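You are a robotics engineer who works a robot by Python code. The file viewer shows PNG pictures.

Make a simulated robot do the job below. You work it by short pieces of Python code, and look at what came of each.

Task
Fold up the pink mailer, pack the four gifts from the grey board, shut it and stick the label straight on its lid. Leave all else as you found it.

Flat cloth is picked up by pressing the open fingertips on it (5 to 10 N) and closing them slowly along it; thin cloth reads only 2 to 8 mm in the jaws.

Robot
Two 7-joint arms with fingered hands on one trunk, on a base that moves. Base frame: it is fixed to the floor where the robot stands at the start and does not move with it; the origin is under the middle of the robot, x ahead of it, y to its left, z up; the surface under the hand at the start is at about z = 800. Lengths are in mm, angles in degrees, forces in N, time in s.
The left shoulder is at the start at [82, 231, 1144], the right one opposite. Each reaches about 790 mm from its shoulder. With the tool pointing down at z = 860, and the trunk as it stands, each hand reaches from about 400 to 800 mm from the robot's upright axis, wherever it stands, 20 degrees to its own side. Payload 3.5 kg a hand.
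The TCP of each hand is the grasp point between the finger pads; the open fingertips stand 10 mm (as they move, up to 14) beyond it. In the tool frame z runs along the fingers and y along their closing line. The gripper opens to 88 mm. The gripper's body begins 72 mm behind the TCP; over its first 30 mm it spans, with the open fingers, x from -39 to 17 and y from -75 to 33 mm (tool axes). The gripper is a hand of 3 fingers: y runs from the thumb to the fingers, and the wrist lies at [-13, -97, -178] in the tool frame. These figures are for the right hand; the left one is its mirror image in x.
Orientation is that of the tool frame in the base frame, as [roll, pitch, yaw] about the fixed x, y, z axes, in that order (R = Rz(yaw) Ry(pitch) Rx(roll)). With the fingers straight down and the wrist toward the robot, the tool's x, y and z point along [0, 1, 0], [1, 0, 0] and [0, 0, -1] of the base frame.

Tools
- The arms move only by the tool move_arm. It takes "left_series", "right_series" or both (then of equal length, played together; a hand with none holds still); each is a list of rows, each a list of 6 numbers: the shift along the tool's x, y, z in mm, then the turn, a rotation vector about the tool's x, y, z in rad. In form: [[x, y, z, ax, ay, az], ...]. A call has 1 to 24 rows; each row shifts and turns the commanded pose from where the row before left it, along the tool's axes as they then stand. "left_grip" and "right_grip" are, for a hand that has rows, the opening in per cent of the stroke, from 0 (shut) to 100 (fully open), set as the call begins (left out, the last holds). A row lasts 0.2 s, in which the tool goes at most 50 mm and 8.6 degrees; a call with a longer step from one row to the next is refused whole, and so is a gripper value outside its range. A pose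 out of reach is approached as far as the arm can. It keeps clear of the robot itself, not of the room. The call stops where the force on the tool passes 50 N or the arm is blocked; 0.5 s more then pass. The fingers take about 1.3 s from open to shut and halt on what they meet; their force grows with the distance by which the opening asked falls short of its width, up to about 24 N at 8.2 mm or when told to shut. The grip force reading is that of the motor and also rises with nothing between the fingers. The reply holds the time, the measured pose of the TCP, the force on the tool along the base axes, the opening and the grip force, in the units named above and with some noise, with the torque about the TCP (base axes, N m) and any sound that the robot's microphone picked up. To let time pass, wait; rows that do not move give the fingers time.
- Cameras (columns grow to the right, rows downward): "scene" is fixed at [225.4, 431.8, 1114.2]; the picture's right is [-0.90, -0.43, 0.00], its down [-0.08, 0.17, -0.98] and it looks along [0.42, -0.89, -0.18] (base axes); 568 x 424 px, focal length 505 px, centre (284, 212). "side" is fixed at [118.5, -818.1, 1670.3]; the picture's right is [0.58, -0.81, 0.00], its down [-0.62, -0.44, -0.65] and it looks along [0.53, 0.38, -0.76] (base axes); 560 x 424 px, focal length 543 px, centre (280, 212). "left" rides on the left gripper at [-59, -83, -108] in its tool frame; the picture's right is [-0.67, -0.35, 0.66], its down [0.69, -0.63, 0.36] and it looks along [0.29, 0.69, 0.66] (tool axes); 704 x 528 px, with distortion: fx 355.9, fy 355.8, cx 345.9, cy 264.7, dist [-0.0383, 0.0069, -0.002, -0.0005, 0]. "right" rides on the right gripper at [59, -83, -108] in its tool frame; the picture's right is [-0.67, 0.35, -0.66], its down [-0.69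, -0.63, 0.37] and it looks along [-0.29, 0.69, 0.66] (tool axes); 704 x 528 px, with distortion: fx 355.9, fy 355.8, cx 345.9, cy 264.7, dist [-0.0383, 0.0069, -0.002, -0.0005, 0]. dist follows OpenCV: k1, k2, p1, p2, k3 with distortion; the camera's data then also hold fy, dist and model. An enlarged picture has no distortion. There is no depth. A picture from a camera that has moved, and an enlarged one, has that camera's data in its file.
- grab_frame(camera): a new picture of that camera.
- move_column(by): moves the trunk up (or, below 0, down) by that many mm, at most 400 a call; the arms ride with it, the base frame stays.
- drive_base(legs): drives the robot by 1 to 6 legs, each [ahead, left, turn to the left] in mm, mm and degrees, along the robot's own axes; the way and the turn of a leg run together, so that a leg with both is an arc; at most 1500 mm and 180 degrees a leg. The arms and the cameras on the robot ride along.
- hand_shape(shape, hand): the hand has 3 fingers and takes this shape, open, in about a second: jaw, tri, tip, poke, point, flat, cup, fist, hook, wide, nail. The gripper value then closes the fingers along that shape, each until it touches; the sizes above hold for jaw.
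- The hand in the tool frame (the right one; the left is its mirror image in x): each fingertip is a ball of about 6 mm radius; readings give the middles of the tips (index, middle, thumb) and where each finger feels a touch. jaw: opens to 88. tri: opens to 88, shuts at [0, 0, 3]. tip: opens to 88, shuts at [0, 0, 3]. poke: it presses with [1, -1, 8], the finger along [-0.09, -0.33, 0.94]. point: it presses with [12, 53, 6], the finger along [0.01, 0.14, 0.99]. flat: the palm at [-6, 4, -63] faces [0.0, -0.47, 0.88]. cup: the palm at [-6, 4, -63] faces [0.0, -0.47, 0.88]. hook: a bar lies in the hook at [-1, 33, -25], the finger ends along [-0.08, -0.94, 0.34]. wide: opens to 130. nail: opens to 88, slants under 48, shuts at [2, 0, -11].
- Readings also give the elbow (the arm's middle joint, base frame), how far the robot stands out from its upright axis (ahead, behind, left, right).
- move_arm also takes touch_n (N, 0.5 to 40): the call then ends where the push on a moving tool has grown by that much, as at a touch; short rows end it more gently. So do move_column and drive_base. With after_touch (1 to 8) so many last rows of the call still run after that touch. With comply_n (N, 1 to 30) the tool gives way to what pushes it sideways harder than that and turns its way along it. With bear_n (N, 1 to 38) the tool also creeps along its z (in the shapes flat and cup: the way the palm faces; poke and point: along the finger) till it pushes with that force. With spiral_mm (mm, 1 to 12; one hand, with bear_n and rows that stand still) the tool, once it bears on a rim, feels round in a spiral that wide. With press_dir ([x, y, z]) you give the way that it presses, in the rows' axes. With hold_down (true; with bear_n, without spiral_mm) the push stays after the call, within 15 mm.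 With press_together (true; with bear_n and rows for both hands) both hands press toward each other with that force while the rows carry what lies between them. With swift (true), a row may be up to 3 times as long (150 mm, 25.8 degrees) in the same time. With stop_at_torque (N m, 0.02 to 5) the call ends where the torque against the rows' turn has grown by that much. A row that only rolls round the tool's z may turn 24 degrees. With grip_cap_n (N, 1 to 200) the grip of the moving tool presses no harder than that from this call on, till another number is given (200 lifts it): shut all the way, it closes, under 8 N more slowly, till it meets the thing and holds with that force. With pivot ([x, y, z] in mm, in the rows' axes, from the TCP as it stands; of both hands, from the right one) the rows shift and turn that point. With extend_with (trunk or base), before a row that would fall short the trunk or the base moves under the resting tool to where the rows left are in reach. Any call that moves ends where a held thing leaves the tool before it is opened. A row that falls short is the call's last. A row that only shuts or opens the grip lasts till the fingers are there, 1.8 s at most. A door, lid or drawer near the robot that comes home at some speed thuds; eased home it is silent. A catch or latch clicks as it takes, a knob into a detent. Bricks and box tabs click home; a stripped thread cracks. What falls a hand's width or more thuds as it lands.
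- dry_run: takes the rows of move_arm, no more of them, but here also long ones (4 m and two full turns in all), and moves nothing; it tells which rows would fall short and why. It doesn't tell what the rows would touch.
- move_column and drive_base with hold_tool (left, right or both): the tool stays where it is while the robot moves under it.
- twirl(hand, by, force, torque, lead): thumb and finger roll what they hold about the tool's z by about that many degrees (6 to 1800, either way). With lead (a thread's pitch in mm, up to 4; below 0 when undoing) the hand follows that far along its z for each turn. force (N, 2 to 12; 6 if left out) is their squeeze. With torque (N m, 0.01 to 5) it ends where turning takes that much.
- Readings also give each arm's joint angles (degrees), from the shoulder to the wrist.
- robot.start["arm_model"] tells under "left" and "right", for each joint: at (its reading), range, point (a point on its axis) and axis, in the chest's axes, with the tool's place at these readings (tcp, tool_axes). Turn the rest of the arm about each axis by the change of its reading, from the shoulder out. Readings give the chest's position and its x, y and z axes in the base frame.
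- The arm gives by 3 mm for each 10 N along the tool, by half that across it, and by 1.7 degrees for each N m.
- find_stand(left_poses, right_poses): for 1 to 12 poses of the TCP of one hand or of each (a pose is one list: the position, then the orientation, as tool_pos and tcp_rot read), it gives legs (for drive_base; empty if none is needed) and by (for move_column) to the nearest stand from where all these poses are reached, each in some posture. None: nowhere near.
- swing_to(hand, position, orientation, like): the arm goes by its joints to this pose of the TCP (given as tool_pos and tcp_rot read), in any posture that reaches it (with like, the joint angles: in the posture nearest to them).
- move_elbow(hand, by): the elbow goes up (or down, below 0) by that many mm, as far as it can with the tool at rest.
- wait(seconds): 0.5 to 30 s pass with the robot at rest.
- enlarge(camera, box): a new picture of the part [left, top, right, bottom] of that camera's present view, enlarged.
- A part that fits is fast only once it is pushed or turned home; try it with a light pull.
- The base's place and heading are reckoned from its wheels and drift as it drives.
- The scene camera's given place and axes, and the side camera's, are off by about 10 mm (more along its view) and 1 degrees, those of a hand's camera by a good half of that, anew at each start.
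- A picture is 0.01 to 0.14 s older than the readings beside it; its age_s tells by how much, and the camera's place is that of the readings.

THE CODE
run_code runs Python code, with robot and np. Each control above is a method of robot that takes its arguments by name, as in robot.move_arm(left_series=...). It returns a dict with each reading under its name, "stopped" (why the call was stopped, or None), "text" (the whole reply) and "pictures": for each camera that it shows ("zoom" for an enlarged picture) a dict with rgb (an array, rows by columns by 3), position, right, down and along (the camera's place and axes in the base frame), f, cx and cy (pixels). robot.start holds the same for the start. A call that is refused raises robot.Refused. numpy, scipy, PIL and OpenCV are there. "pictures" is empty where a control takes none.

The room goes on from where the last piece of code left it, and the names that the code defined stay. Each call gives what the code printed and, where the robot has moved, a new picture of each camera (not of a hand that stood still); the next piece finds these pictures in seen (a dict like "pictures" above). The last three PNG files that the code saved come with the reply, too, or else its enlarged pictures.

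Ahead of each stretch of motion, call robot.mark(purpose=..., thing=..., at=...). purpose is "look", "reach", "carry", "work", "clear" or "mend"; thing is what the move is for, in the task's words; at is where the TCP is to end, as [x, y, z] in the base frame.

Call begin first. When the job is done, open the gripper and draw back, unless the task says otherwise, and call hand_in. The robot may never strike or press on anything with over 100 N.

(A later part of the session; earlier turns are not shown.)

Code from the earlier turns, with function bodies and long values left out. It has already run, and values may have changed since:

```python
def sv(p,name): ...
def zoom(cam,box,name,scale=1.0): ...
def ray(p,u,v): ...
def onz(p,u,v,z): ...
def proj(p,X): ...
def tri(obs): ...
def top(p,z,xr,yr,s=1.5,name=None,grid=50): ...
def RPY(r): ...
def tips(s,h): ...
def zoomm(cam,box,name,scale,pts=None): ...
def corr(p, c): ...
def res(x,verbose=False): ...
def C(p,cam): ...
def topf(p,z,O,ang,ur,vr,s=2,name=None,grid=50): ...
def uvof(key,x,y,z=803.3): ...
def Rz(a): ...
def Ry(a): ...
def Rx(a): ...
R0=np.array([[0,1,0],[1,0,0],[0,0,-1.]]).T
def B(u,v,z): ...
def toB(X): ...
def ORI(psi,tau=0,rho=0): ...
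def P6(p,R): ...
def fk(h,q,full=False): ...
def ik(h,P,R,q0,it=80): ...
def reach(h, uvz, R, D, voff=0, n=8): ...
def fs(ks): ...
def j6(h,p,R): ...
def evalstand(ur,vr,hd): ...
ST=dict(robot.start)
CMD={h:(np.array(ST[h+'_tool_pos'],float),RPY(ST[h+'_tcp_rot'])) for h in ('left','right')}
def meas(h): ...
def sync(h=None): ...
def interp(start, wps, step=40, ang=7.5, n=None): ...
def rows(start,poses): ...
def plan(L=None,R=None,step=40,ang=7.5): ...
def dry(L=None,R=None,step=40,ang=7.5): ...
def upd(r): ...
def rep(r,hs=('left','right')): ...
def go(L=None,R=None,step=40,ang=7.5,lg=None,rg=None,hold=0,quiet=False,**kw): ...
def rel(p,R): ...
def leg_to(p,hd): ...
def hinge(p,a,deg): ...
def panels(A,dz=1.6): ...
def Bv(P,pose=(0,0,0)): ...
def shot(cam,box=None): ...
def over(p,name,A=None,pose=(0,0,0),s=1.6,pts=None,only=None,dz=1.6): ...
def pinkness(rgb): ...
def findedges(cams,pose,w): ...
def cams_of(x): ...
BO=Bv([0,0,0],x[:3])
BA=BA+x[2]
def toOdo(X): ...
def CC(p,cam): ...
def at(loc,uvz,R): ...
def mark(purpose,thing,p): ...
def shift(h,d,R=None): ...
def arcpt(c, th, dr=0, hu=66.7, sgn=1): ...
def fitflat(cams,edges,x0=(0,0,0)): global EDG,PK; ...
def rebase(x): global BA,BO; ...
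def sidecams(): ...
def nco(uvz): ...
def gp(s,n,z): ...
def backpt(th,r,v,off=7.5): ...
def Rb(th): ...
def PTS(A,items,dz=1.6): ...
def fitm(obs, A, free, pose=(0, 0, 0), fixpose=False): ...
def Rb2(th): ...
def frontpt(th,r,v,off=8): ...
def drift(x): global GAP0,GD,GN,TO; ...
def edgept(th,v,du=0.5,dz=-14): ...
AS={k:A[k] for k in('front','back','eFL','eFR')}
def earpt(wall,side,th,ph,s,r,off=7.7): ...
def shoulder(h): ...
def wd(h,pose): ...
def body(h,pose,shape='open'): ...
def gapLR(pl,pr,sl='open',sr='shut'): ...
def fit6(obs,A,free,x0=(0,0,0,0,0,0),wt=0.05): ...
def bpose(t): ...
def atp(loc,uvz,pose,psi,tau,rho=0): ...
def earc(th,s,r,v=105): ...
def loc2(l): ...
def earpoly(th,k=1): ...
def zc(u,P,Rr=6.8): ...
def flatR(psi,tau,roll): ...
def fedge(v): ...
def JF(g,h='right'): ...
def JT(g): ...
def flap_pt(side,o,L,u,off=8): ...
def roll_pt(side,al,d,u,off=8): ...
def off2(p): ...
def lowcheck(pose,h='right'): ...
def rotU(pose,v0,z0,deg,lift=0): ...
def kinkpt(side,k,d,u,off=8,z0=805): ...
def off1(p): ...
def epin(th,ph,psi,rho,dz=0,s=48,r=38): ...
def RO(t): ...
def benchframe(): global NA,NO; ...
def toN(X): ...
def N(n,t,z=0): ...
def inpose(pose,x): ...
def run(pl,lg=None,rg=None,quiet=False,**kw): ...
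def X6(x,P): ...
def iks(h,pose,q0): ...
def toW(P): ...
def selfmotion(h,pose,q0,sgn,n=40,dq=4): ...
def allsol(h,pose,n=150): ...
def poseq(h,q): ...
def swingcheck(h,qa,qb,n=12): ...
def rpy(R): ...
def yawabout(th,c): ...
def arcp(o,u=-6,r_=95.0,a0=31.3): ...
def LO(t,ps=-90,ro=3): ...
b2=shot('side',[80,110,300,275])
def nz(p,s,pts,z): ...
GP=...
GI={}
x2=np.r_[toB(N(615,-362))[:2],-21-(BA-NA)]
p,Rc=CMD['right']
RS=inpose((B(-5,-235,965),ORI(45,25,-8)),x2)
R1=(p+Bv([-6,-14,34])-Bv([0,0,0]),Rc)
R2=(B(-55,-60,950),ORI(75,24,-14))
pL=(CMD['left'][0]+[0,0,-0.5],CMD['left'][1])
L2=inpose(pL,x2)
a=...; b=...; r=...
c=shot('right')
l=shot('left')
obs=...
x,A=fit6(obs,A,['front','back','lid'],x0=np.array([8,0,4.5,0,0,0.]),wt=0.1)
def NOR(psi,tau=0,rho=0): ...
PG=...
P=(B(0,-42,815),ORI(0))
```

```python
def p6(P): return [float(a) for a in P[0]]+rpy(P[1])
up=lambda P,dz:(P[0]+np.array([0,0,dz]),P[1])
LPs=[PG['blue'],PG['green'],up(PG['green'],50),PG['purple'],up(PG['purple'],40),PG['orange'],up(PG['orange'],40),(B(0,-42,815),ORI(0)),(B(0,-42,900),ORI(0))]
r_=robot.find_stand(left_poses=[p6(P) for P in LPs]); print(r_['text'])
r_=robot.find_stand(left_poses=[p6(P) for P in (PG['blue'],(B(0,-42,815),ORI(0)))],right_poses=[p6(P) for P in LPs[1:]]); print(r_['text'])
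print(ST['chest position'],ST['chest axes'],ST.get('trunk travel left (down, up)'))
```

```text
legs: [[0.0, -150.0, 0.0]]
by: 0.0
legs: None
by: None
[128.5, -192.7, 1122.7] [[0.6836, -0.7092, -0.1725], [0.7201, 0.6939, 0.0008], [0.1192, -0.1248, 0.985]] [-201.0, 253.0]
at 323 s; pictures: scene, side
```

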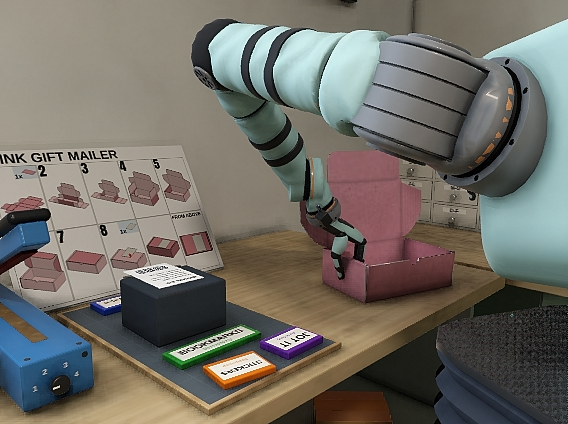

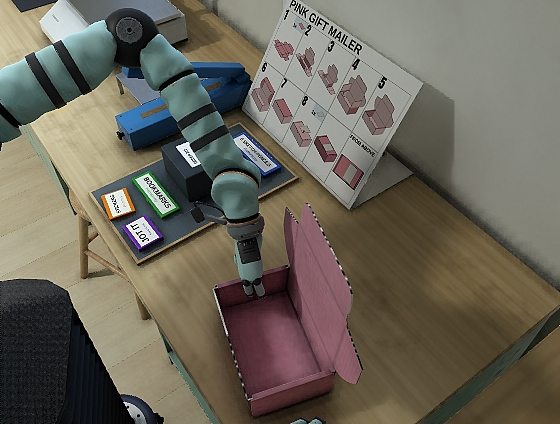

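```python
def ik_shift(h,pose,q0,dz=0,base=None):
    # base=(n,t,heading) of another stand
    x,y,hd=ST['robot x, y, heading']; p,R=pose
    if base is not None:
        b_=N(base[0],base[1]); M=Rz(hd-(NA+base[2])); p=M@(p-b_)+[x,y,0]; R=M@R
    P=(p-[0,0,dz],R); q,e=iks(h,P,q0); return q.round(0),round(e,1),wd(h,P).round(0)
T=[('blue',PG['blue']),('box',(B(0,-42,815),ORI(0))),('green',PG['green']),('green+',(N(600,-60,880),NOR(-4))),('purple',PG['purple']),('purple+',(N(560,-120,880),NOR(-4))),('orange',PG['orange']),('orange+',(N(550,-40,860),NOR(-6)))]
for nm,kw in (('trunk120',dict(dz=120)),('side',dict(base=(94,-263,-26))),('side+trunk',dict(base=(100,-240,-18),dz=50))):
    print(nm); q=np.array([80,70,-100,100,40,-40,110.])
    for k,P in T:
        o=ik_shift('left',P,q,**kw); print('  ',k,o)
```

```text
trunk120
   blue (array([  73.,   64., -105.,   77.,   49.,  -41.,  111.]), np.float64(0.3), np.float64(508.0))
   box (array([ 79.,   9., -95.,  67.,  59., -81., 129.]), np.float64(0.2), np.float64(529.0))
   green (array([  51.,   85., -102.,  128.,   19.,  -75.,  150.]), np.float64(0.2), np.float64(328.0))
   green+ (array([  67.,   70., -100.,  137.,   46., -100.,  155.]), np.float64(0.3), np.float64(281.0))
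   purple (array([  50.,   67., -100.,  135.,   35., -107.,  165.]), np.float64(0.1), np.float64(296.0))
   purple+ (array([  68.,   55.,  -98.,  136.,   60., -119.,  169.]), np.float64(0.1), np.float64(285.0))
   orange (array([  41.,   88., -106.,  136.,    1.,  -77.,  151.]), np.float64(0.1), np.float64(298.0))
   orange+ (array([  56.,   69., -101.,  142.,   38., -108.,  159.]), np.float64(0.1), np.float64(264.0))
side
   blue (array([  89.,   79., -120.,   67.,   93.,  -24.,   57.]), np.float64(0.2), np.float64(528.0))
   box (array([ 91.,  44., -98., 106.,  67., -84., 132.]), np.float64(0.0), np.float64(405.0))
   green (array([  68.,  119., -108.,  125.,   24.,  -32.,  113.]), np.float64(0.1), np.float64(337.0))
   green+ (array([  83.,  115., -104.,  142.,   50.,  -60.,  111.]), np.float64(0.2), np.float64(254.0))
   purple (array([  67.,  114., -109.,  142.,   24.,  -61.,  133.]), np.float64(22.8), np.float64(249.0))
   purple+ (array([  90.,  105., -108.,  142.,   54.,  -79.,  130.]), np.float64(74.5), np.float64(213.0))
   orange (array([  67.,  129., -120.,  132.,   -9.,  -23.,  124.]), np.float64(0.2), np.float64(307.0))
   orange+ (array([  80.,  122., -112.,  142.,   34.,  -56.,  114.]), np.float64(62.3), np.float64(225.0))
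side+trunk
   blue (array([  86.,   59., -118.,   55.,   94.,  -23.,   58.]), np.float64(0.1), np.float64(556.0))
   box (array([ 88.,  25., -97.,  88.,  62., -79., 124.]), np.float64(0.1), np.float64(469.0))
   green (array([  67.,   99., -104.,  120.,   25.,  -43.,  119.]), np.float64(0.1), np.float64(358.0))
   green+ (array([  81.,   91., -103.,  135.,   46.,  -68.,  122.]), np.float64(0.0), np.float64(289.0))
   purple (array([  65.,   91., -103.,  137.,   29.,  -72.,  137.]), np.float64(0.2), np.float64(285.0))
   purple+ (array([  82.,   79., -101.,  141.,   52.,  -87.,  138.]), np.float64(0.0), np.float64(261.0))
   orange (array([  58.,  109., -106.,  129.,   -1.,  -36.,  126.]), np.float64(0.1), np.float64(321.0))
   orange+ (array([  72.,   95., -104.,  142.,   34.,  -69.,  127.]), np.float64(0.2), np.float64(260.0))
at 323 s; pictures: none, as the robot has not moved
```

```python
p,Rc=CMD['left']
PB=(N(864,2,866),NOR(2))
W=[(p+[0,0,62],Rc),(N(690,-160,925),NOR(-68,3)),(N(800,-75,925),NOR(-25,3)),(N(862,-8,905),NOR(0)),PB]
d=dry(L=W)
print(len(plan(W,None,40,8)['left']))
if d['text'].startswith('every'):
    mark('reach','blue pencil tin',PG['blue'][0])
    r=go(L=W[:1],lg=40,step=21,quiet=True)
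    r=go(L=W[1:],lg=76,step=40,ang=8)
    l=shot('left'); 
    def gpts(k,z=None):
        g=GI[k]; M=Rz(g['yaw']); return np.array([N(*(g['c']+M@[sx*g['W']/2,sy*g['L']/2,0])) for sx,sy in ((1,1),(1,-1),(-1,-1),(-1,1))])
    over(l,'a.png',s=1.5,pts=list(gpts('blue'))+[N(810,20,885),N(814,95,885)])
    print(toN(tips(ST,'left')))
```

```text
left hand would fall short: row 13, 14, 15, 16, 17, 18, 20 (row 13: joint 5, 7 at its end (1 is at the shoulder); short by 8.0 mm and 3.0 degrees; another posture of the arm reaches the last pose; with extend_with the robot looks for a place from which the rows are in reach)
left fingertips at the last pose, as now bent (base frame): [[822.0, -302.0, 867.0], [827.0, -287.0, 866.0], [808.0, -293.0, 867.0]]
20
at 323 s; pictures: scene, side
```

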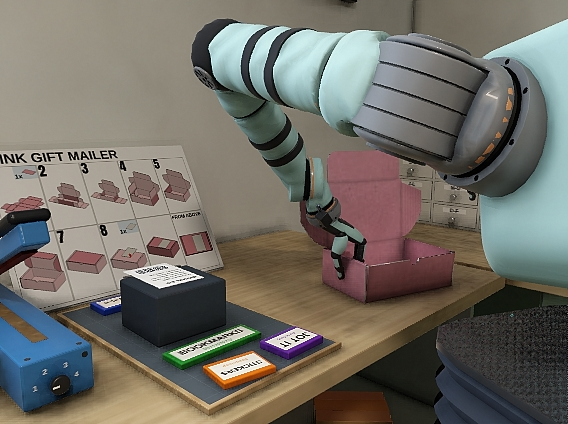

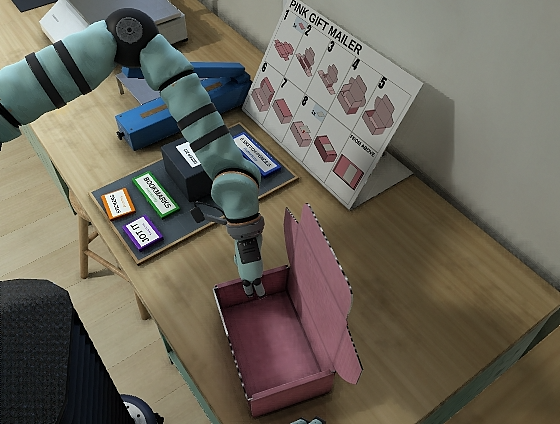

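```python
def dryq(L=None,R=None,step=40,ang=8):
    pl=plan(L,R,step,ang)
    if max(len(x) for x in pl.values())>24:
        pl={h:interp(CMD[h],w,step,ang,24) for h,w in (('left',L),('right',R)) if w is not None}
    return robot.dry_run(**{h+'_series':rows(CMD[h],x) for h,x in pl.items()})['text'].split('\n')[0][:150]
p,Rc=CMD['left']
for t1,t2 in ((10,5),(15,10),(20,10),(20,20),(28,15),(28,25),(35,25)):
    W=[(p+[0,0,62],Rc),(N(690,-160,925),NOR(-70,t1)),(N(800,-75,925),NOR(-28,t2)),(N(862,-8,905),NOR(0)),PB]
    print(t1,t2,dryq(L=W+[PG['blue'],(N(862,-60,870),NOR(0)),(N(700,-180,920),NOR(-8)),(B(0,-42,910),ORI(0)),(B(0,-42,815),ORI(0))]),'|',dryq(L=W))
```

```text
10 5 every row is in reach | every row is in reach
15 10 every row is in reach | every row is in reach
20 10 every row is in reach | every row is in reach
20 20 every row is in reach | every row is in reach
28 15 every row is in reach | every row is in reach
28 25 every row is in reach | every row is in reach
35 25 every row is in reach | every row is in reach
at 323 s; pictures: scene, side
```

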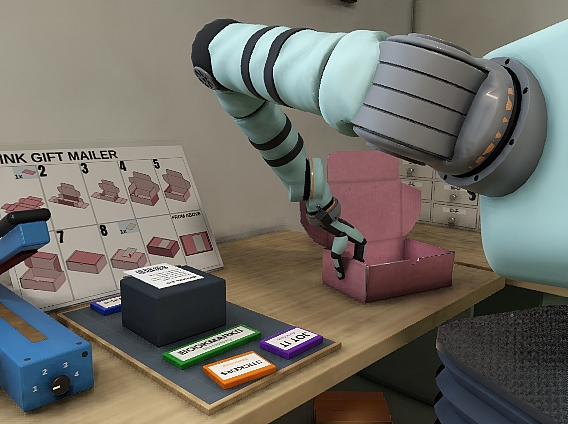

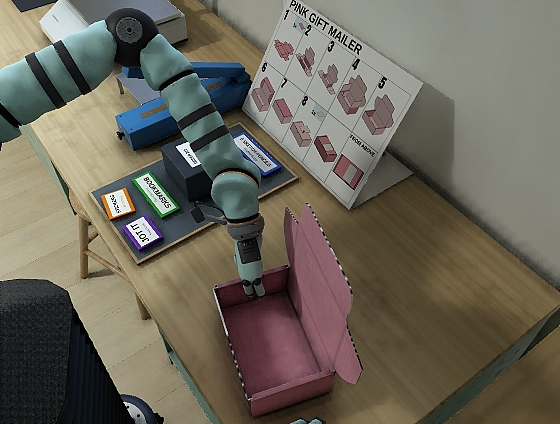

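```python
W=[(p+[0,0,62],Rc),(N(690,-160,925),NOR(-70,20)),(N(800,-75,925),NOR(-28,15)),(N(862,-8,905),NOR(0)),PB]
def gpts(k):
    g=GI[k]; M=Rz(g['yaw']); return np.array([N(*(g['c']+M@[sx*g['W']/2,sy*g['L']/2,0])) for sx,sy in ((1,1),(1,-1),(-1,-1),(-1,1))])
mark('reach','blue pencil tin',PG['blue'][0])
pl={'left':[(p+[0,0,3],Rc),(p+[0,0,14],Rc),(p+[0,0,38],Rc)]+interp((p+[0,0,38],Rc),W,40,8)}
r=run(pl,lg=76)
l=shot('left'); over(l,'a.png',s=1.5,pts=list(gpts('blue'))+[N(810,20,885),N(814,95,885)])
print(toN(tips(ST,'left')))
```

```text
t 328.3 stopped: None
left B [125.9 423.  870.2] cmdErr [-0.5 -0.3  4.2] 0.1 F [-0.4  0.5  0.7] w 65.1 ff 0.0 q [113, 76, -134, 96, 71, -42, 104]
   tips [[163.5, 431.0, 866.7], [160.1, 444.7, 867.2], [87.5, 409.8, 868.0]] elbow [-175.  502. 1231.]
  >> left joints allow a turn about the tool's z of: [20.0, -100.0]
  >> stops so far: 1, the hardest at 56 N
[[901.8  -1.2 866.7]
 [902.5  12.8 867.2]
 [822.9   0.3 868. ]]
at 328 s; pictures: scene, left, side, a.png
```

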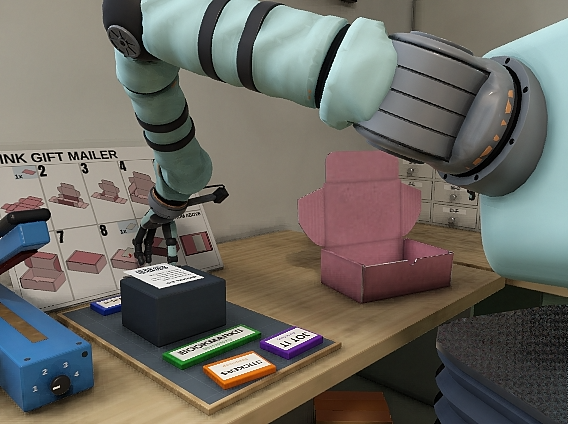

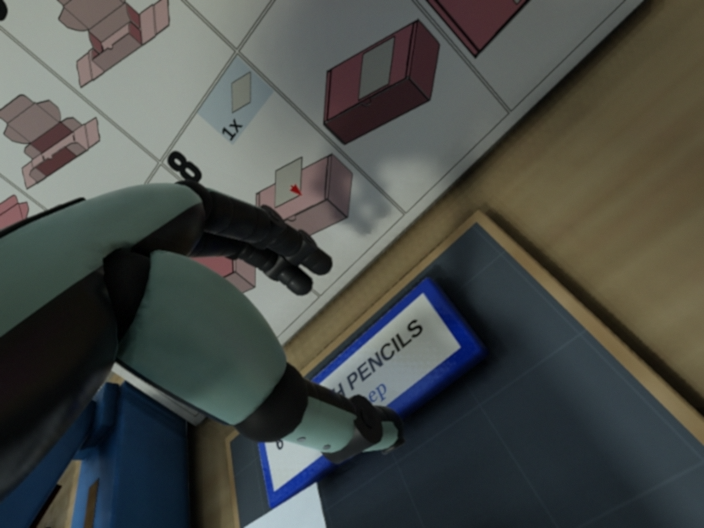

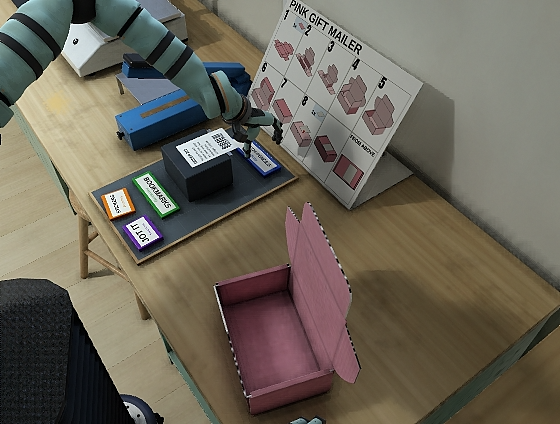

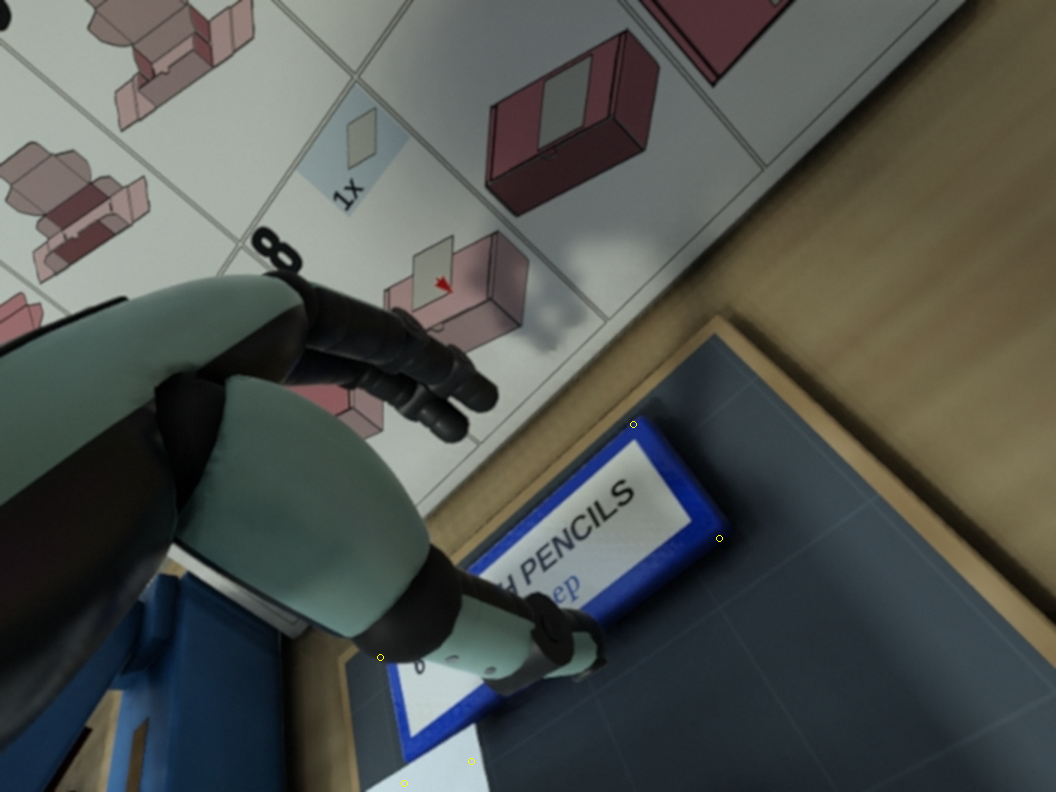

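```python
print(nz(l,1.5,[(637,440),(691,521),(412,738)],820.6).round(1))
print('label',nz(l,1.5,[(475,725),(490,792),(368,792)],885).round(1))
print('board',nz(l,1.5,[(718,314),(714,335)],809).round(1))
b=shot('side',[195,115,290,185]); over(b,'b.png',s=1.6)
a=shot('scene',[95,235,215,320]); over(a,'a.png',s=1.6)
z=shot('left',[400,190,520,370]); over(z,'c.png',s=1.2)
```

```text
[[883.9 -24.  820.6]
 [850.4 -23.8 820.6]
 [848.1 109.6 820.6]]
label [[815.2  16.9 885. ]
 [804.   17.5 885. ]
 [816.4  51.8 885. ]]
board [[909.4 -70.9 809. ]
 [903.7 -65.  809. ]]
at 328 s; pictures: b.png, a.png, c.png
```

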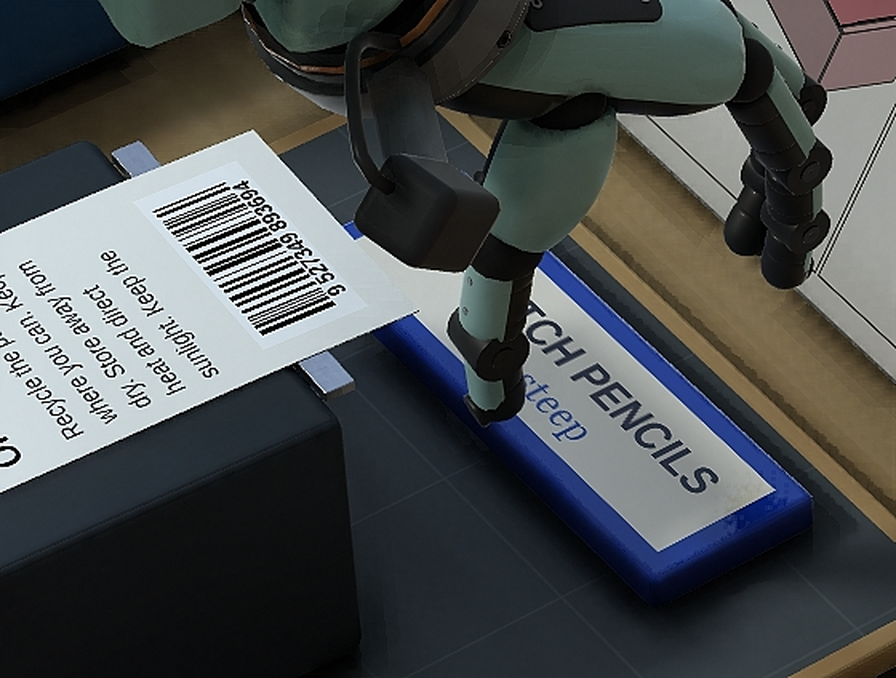

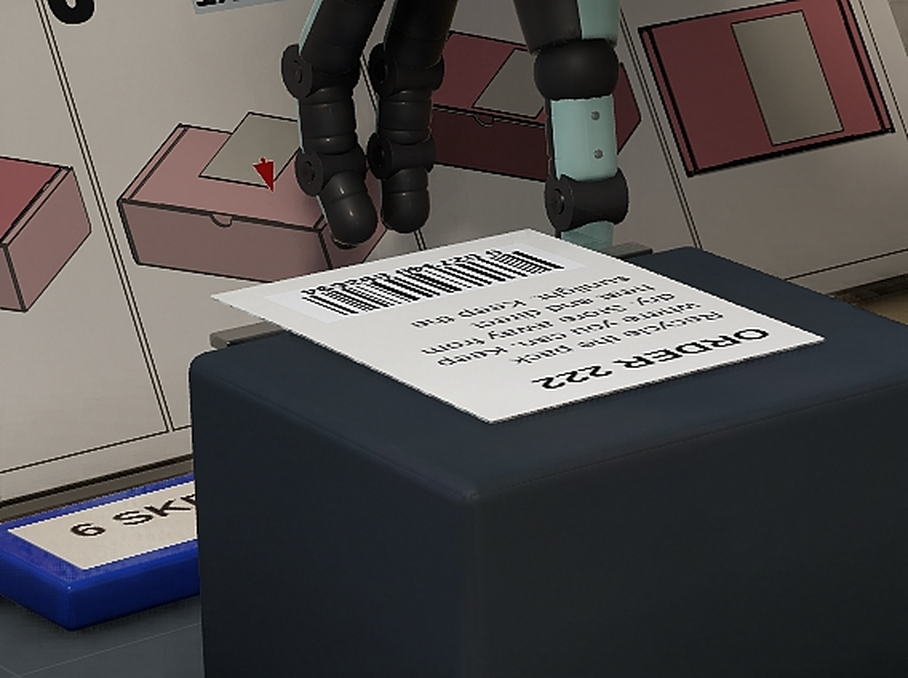

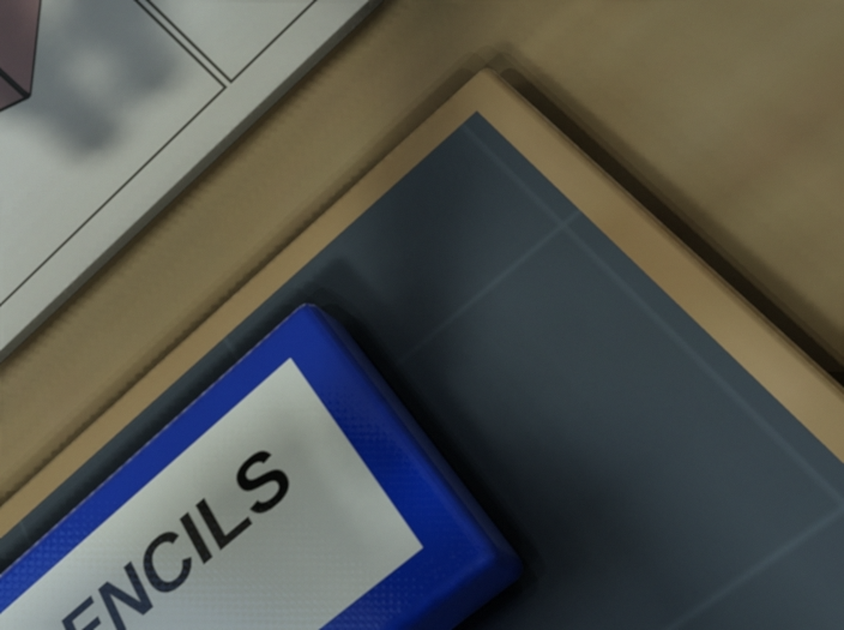

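```python
def pick(h,n,t,psi,g,zb=809,cap=16,name=''):
    P=(N(n,t,zb+10),NOR(psi)); err=meas(h)[0]-CMD[h][0]
    K='L' if h=='left' else 'R'; G='lg' if h=='left' else 'rg'
    r=go(**{K:[(P[0]-err+[0,0,6],P[1])],G:g},step=22,quiet=True)
    if r['stopped']: rep(r,[h]); return r
    r=go(**{K:[(P[0]-err-[0,0,6],P[1])]},step=1.5,touch_n=2.0,quiet=True); print('touch',r['stopped'],toN(meas(h)[0]).round(1),ST[h+'_contact_force'])
    return r
r=pick('left',866.5,3,1.2,68)
print(toN(tips(ST,'left')))
l=shot('left'); over(l,'a.png',s=1.3)
```

```text
touch stopped in row 6 (left hand): the force on the tool changed by as much as was asked; the commanded pose now lies on the row's line, as far along as the tool got [868.1   6.5 818.8] [-0.1, -0.3, 1.4]
[[904.1   2.6 816.6]
 [903.8  16.9 816. ]
 [831.5   6.2 815.5]]
at 331 s; pictures: scene, left, side, a.png
```

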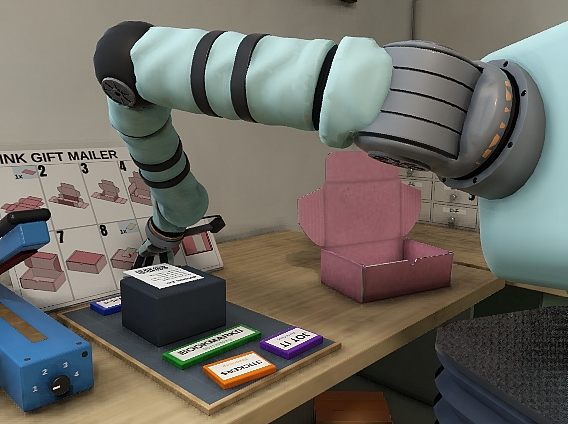

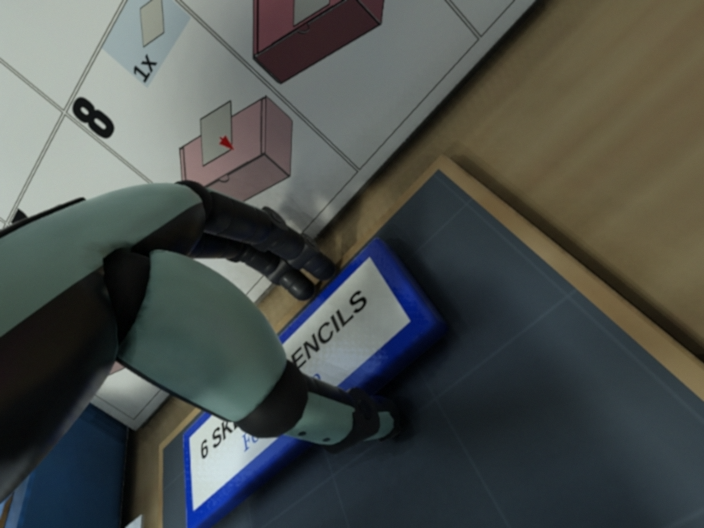

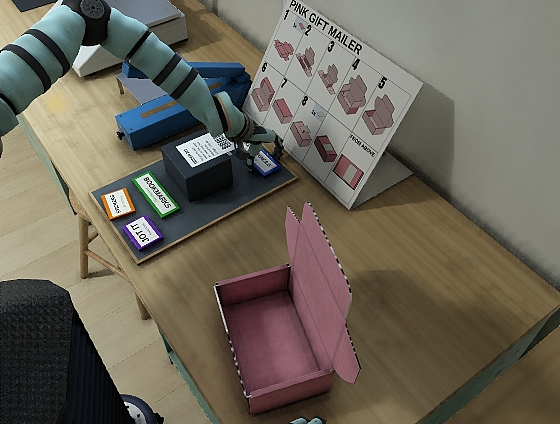

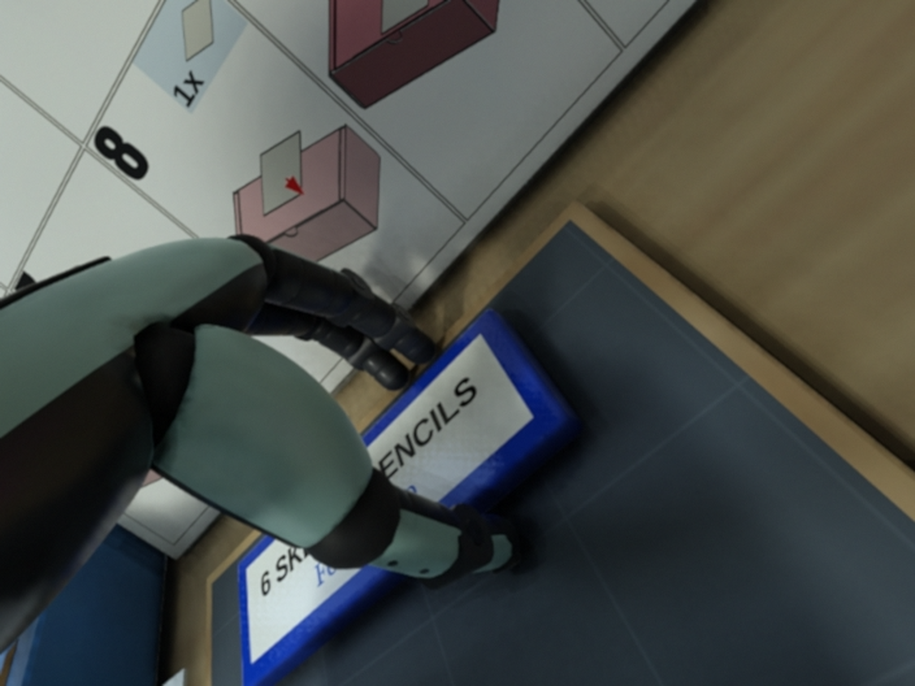

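```python
p,Rc=CMD['left']
r=go(L=[(p+[0,0,0.4],Rc)],lg=0,grip_cap_n=20,hold=2)
if not r['stopped'] and 35<ST['left_gripper_width']<56:
    mark('carry','blue pencil tin',B(0,-38,814))
    r=go(L=[(p+[0,0,8],Rc),(p+N(0,-14,24)-N(0,0,0),Rc)],step=10)
l=shot('left'); over(l,'a.png',s=1.3)
a=shot('scene',[75,235,195,325]); over(a,'b.png',s=1.6)
```

```text
t 332.2 stopped: None
left B [129.6 427.4 818.1] cmdErr [ 0.6 -1.3 -1.1] 0.0 F [ 0.7  0.5 -0.7] w 45.6 ff 20.2 q [98, 76, -121, 92, 63, -44, 105]
   tips [[156.1, 430.7, 815.5], [152.8, 444.3, 815.8], [99.2, 417.0, 814.6]] elbow [-166.  513. 1183.]
  >> left_touch: [[-4.8, 21.4, 3.1], [8.6, 21.7, 2.9], [-0.1, -27.0, 3.0]]
  >> left joints allow a turn about the tool's z of: [20.0, -110.0]
  >> stops so far: 1, the hardest at 56 N
t 333.5 stopped: None
left B [133.4 414.1 844.6] cmdErr [ 0.3 -1.2  1.8] 0.0 F [ 0.  -0.7  0. ] w 38.0 ff 19.7 q [101, 76, -120, 93, 68, -47, 103]
   tips [[158.8, 417.2, 841.8], [154.4, 431.3, 840.7], [105.6, 405.1, 841.9]] elbow [-169.  514. 1195.]
  >> left_touch: [[-5.0, 22.1, 2.9], [10.5, 21.2, 2.5], [0.2, -26.3, 2.5]]
  >> left joints allow a turn about the tool's z of: [20.0, -100.0]
  >> stops so far: 1, the hardest at 56 N
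at 334 s; pictures: scene, left, side, a.png, b.png
```

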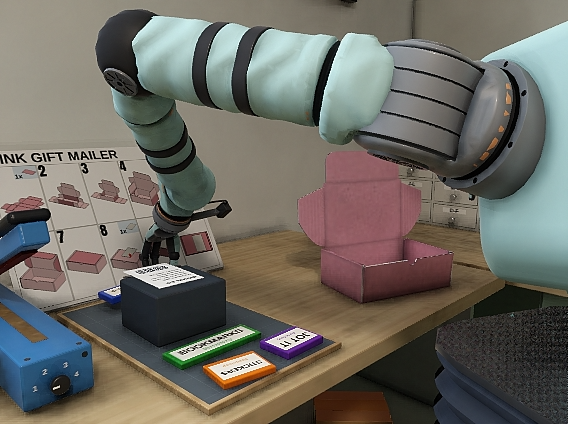

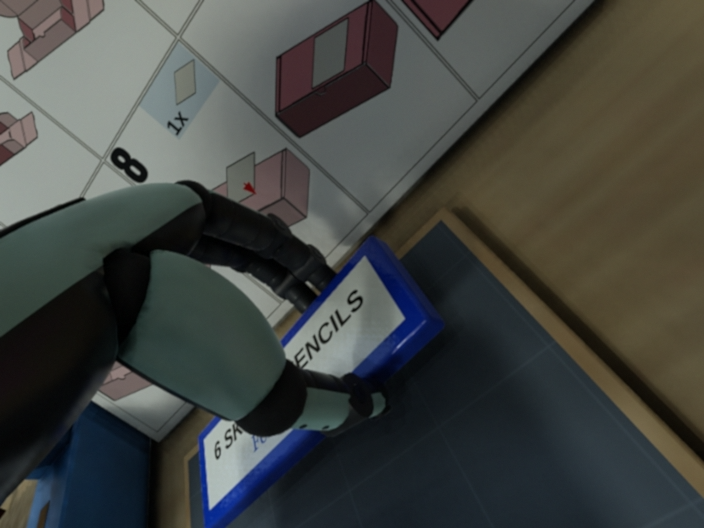

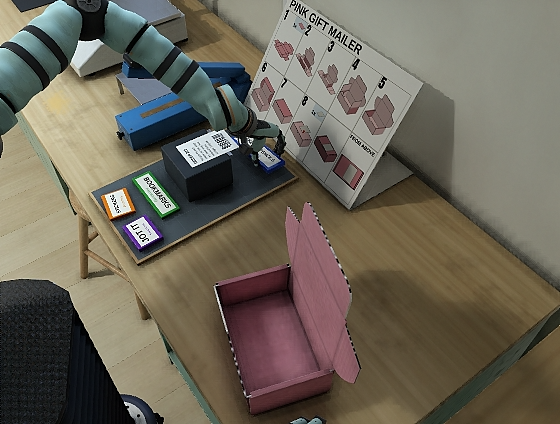

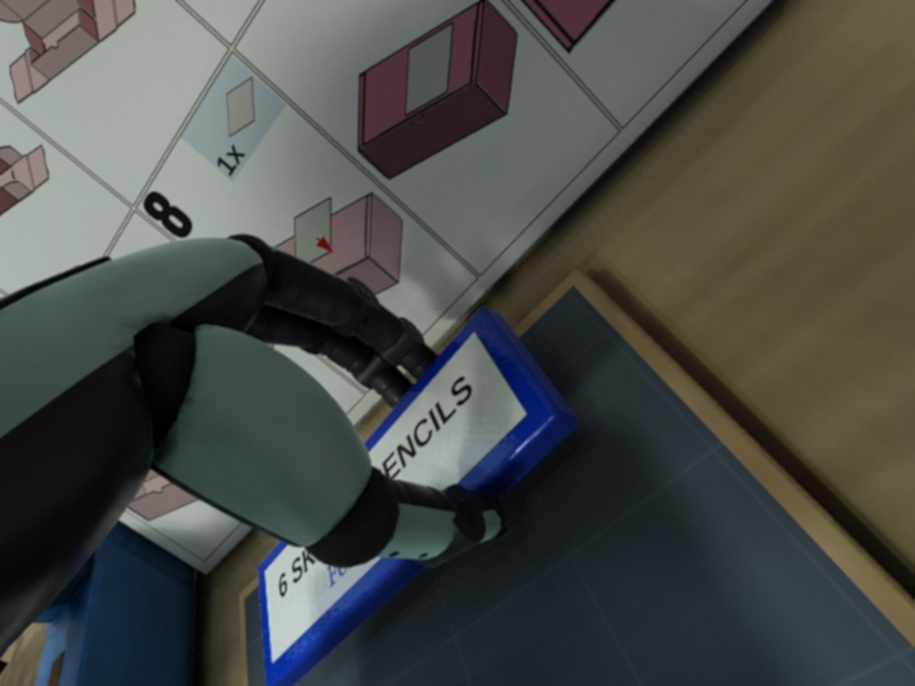

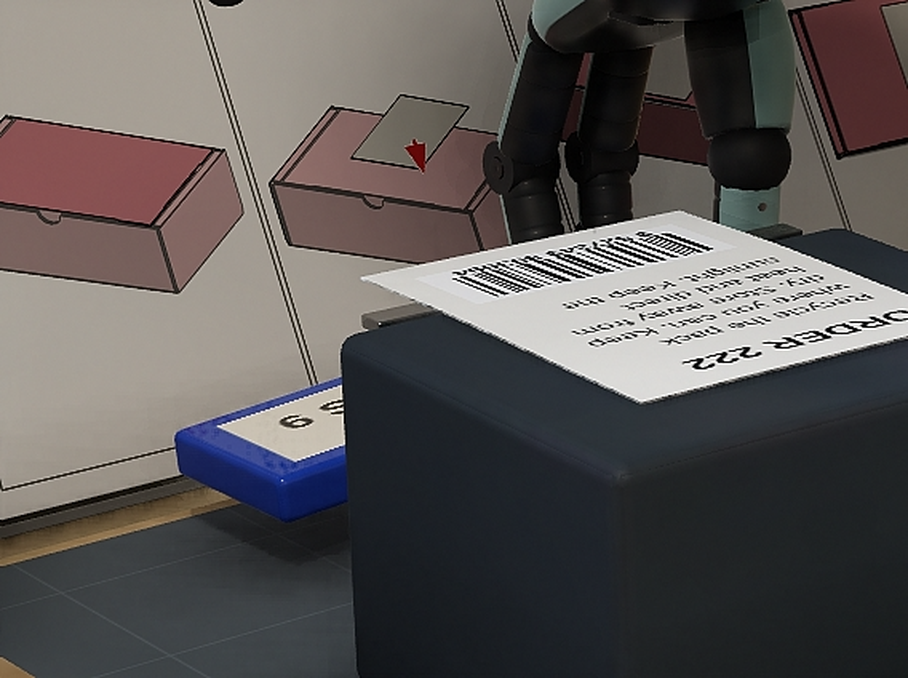

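```python
W=[(N(865,-108,872),NOR(0)),(N(790,-135,897),NOR(-4)),(N(665,-168,912),NOR(-9)),(B(-4,60,912),ORI(3)),(B(6,-34,898),ORI(0)),(B(7,-37,822),ORI(0))]
print(dryq(L=W+[(B(7,-37,810),ORI(0))],step=36))
mark('carry','blue pencil tin',B(7,-37,813))
r=go(L=W[:-1],step=40)
l=shot('left'); over(l,'a.png',AS,s=1.3,only=['floor','front','back','oL','oR'])
b=shot('side',[190,230,380,424]); over(b,'b.png',AS,s=1.8,only=['front','oL','oR','back','floor'])
```

```text
every row is in reach
t 338.0 stopped: None
left B [  4.1 -37.3 898.6] cmdErr [-1.9 -3.3  0.6] 0.4 F [ 0.3  0.3 -1.5] w 37.5 ff 20.3 q [117, 22, -106, 92, 91, -79, 135]
   tips [[29.2, -42.0, 895.7], [30.0, -27.8, 894.2], [-24.2, -36.6, 896.1]] elbow [-110.  231. 1218.]
  >> left_touch: [[-4.4, 21.8, 2.6], [9.3, 22.5, 3.1], [1.3, -26.1, 3.2]]
  >> left joints allow a turn about the tool's z of: [60.0, -50.0]
  >> stops so far: 1, the hardest at 56 N
at 338 s; pictures: scene, left, side, a.png, b.png
```

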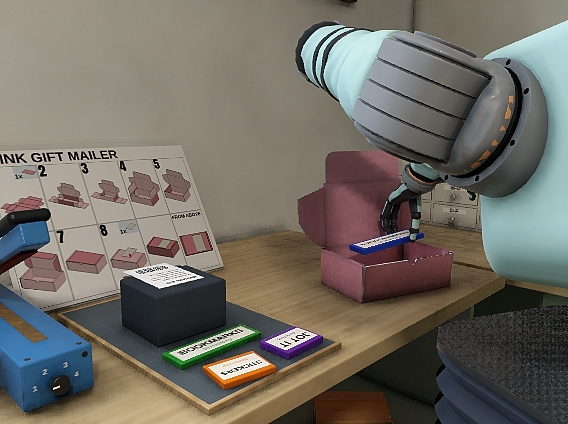

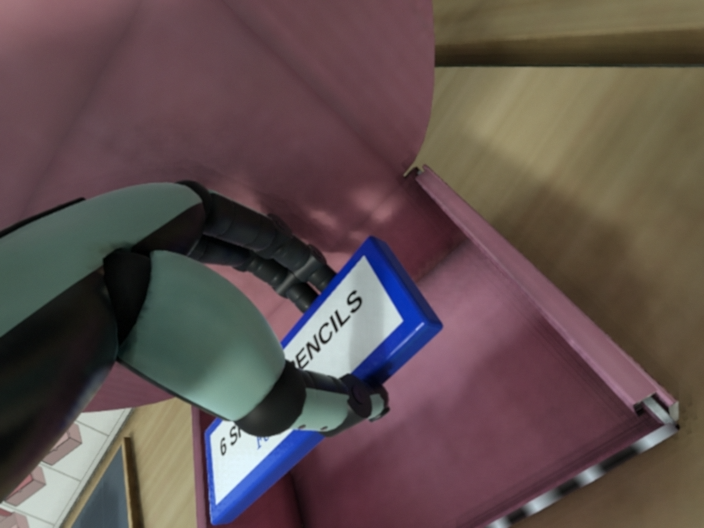

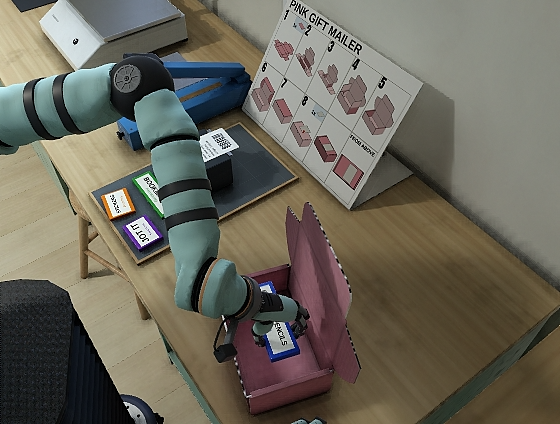

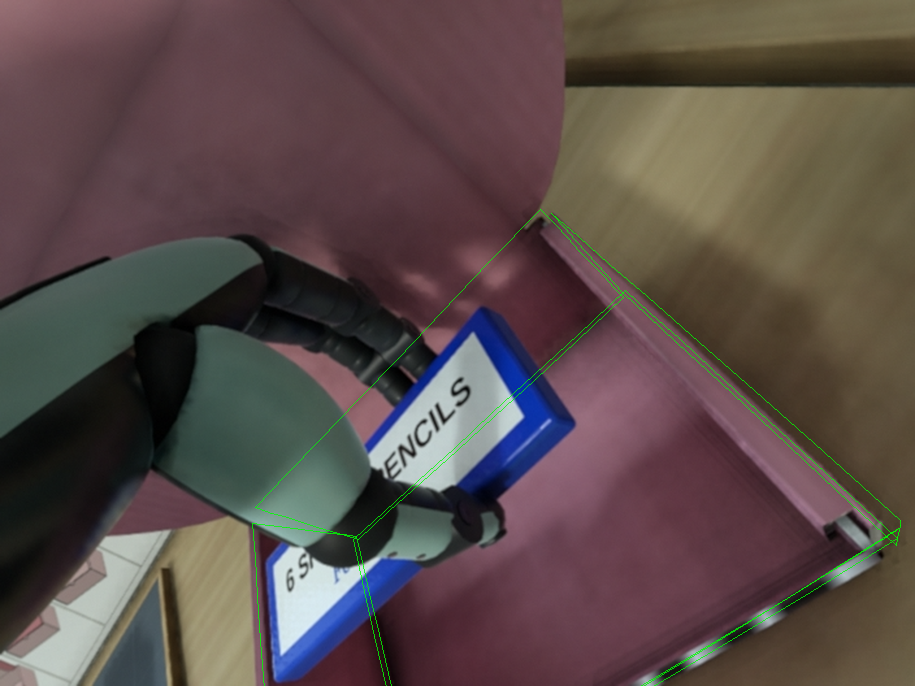

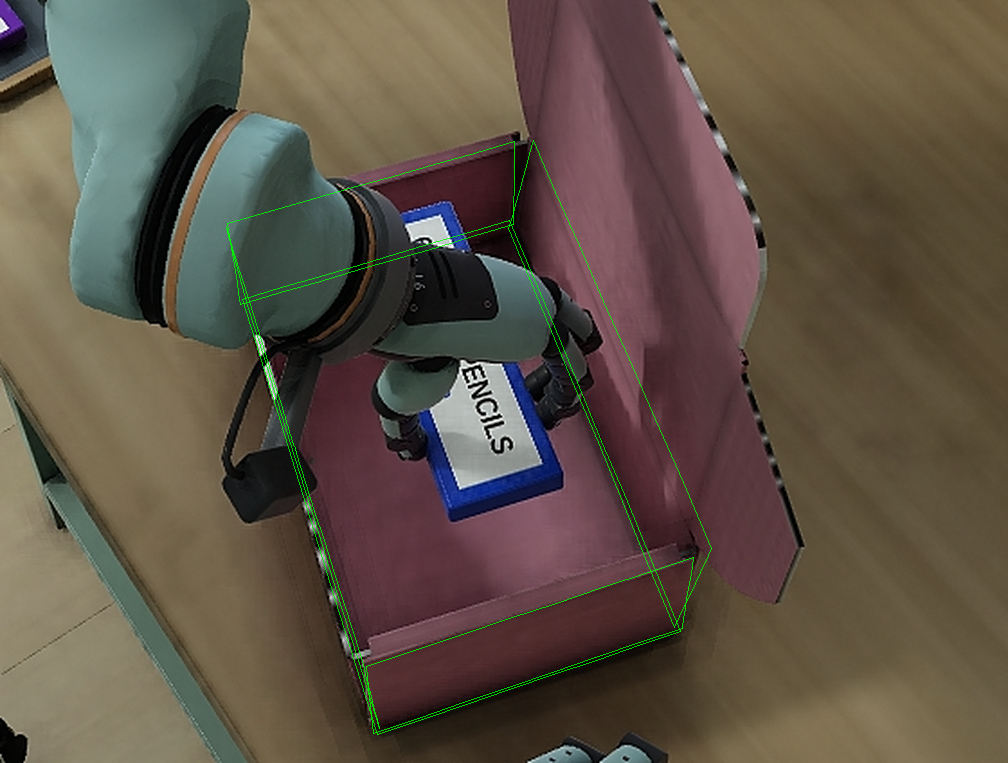

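```python
def place(h,u,v,zs,g,psi=0,tn=2.5):
    K='L' if h=='left' else 'R'; G='lg' if h=='left' else 'rg'
    err=meas(h)[0]-CMD[h][0]; P=B(u,v,zs+9.5)-err
    r=go(**{K:[(P+[0,0,6],ORI(psi))]},step=24,quiet=True)
    if r['stopped']: rep(r,[h]); return r
    r=go(**{K:[(P-[0,0,6],ORI(psi))]},step=1.5,touch_n=tn,quiet=True); print('touch',r['stopped'],toB(meas(h)[0]).round(1),ST[h+'_contact_force'])
    return r
r=place('left',7,-34,803.3,66)
if r['stopped'] and 'force on the tool changed' in r['stopped'] and meas('left')[0][2]<817:
    p,Rc=CMD['left']; mark('clear','blue pencil tin',p+[0,0,95])
    r=run({'left':[(p+[0,0,0.5],Rc),(p+[0,0,1],Rc),(p+[0,0,3],Rc),(p+[0,0,20],Rc),(p+[0,0,55],Rc),(p+Bv([-3,12,95])-Bv([0,0,0]),Rc)]},lg=66)
l=shot('left'); over(l,'a.png',AS,s=1.3,only=['floor','front','back','oL','oR'])
```

```text
touch stopped in row 7 (left hand): the force on the tool changed by as much as was asked; the commanded pose now lies on the row's line, as far along as the tool got [ 10.1 -31.6 813.2] [-0.6, -0.6, -0.4]
t 343.5 stopped: None
left B [  6.9 -20.  908.8] cmdErr [-0.3 -0.3  0.6] 0.1 F [-0.5  0.4 -0.1] w 59.8 ff 0.0 q [117, 26, -105, 95, 91, -80, 134]
   tips [[41.4, -24.9, 905.0], [41.3, -10.9, 906.2], [-29.3, -20.0, 906.1]] elbow [-111.  253. 1221.]
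  >> left joints allow a turn about the tool's z of: [160.0, -50.0]
  >> stops so far: 1, the hardest at 56 N
at 343 s; pictures: scene, left, side, a.png
```

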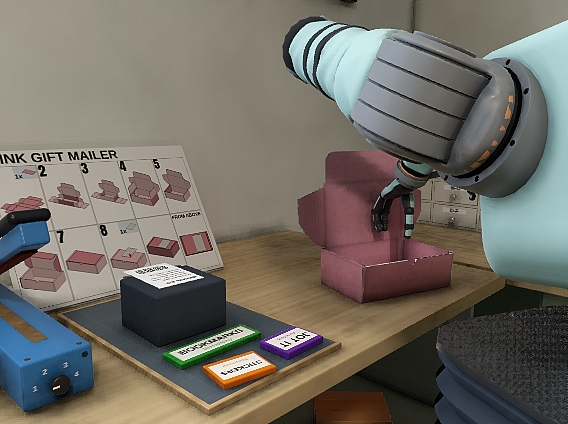

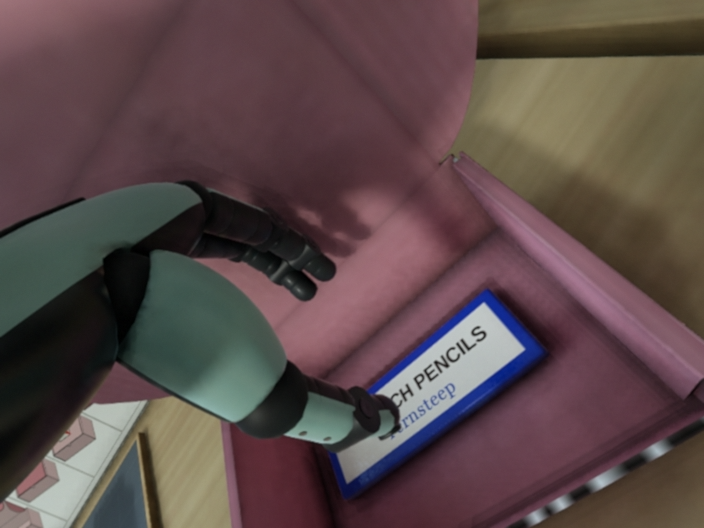

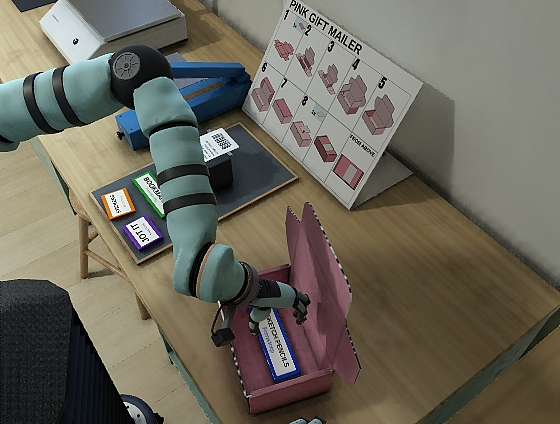

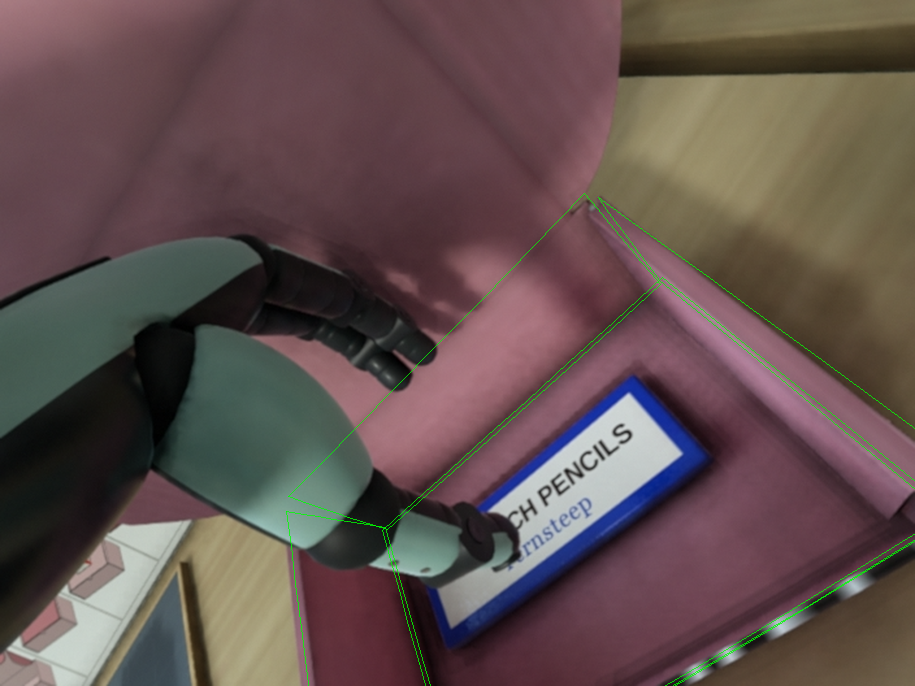

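```python
print(nz(l,1.3,[(631,392),(682,454),(451,628)],815.3).round(1), toB(N(*nz(l,1.3,[(631,392),(451,628)],815.3).mean(0))))
leg=leg_to(N(50,-235),NA-17); print(leg)
mark('reach','green bookmarks',N(621,66,820))
r=robot.drive_base(legs=[leg]); upd(r); sync(); rep(r)
x_,y_,h_=ST['robot x, y, heading']; print(toN([x_,y_,0]),h_-NA,toN(shoulder('left')),toN(shoulder('right')))
l=shot('left'); over(l,'a.png',AS,s=1.5,only=['floor','front','back','oL','oR','w'])
c=shot('right'); over(c,'b.png',AS,s=1.5,only=['floor','front','back','oL','oR','w','lid','tuck'])
b=shot('side',[190,190,380,424]); over(b,'c.png',AS,s=1.8,only=['front','oL','oR','back','floor'],pts=tips(ST,'left'))
```

```text
[[ 628.2 -433.2  815.3]
 [ 596.2 -422.6  815.3]
 [ 634.1 -295.5  815.3]] [  8.4   5.5 815.3]
[-63.13454830885501, -140.12391793848084, 9.14183973324672]
t 345.3 stopped: None
left B [-54.5 -71.7 907.8] cmdErr [0. 0. 0.] 0.0 F [-0.5  0.2  0.4] w 59.8 ff 0.2 q [117, 26, -105, 95, 91, -80, 134]
   tips [[-19.6, -71.0, 904.0], [-21.9, -57.2, 905.2], [-90.2, -77.5, 905.1]] elbow [-210.  177. 1221.]
right B [ -57.9 -284.1  956.4] cmdErr [0. 0. 0.] 0.0 F [-0.2  0.5  0.1] w 34.7 ff 0.1 q [99, 94, -107, 118, -19, 3, 103]
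   tips [[-46.5, -262.7, 962.3], [-35.6, -273.1, 964.7], [-70.2, -300.4, 943.6]] elbow [-393. -542. 1209.]
  >> stops so far: 1, the hardest at 56 N
[  53.6 -232.7    0. ] -16.44183973324672 [ 194.7  -36.9 1144.4] [  46.3 -484.1 1116.2]
at 345 s; pictures: scene, right, left, side, a.png, b.png, c.png
```

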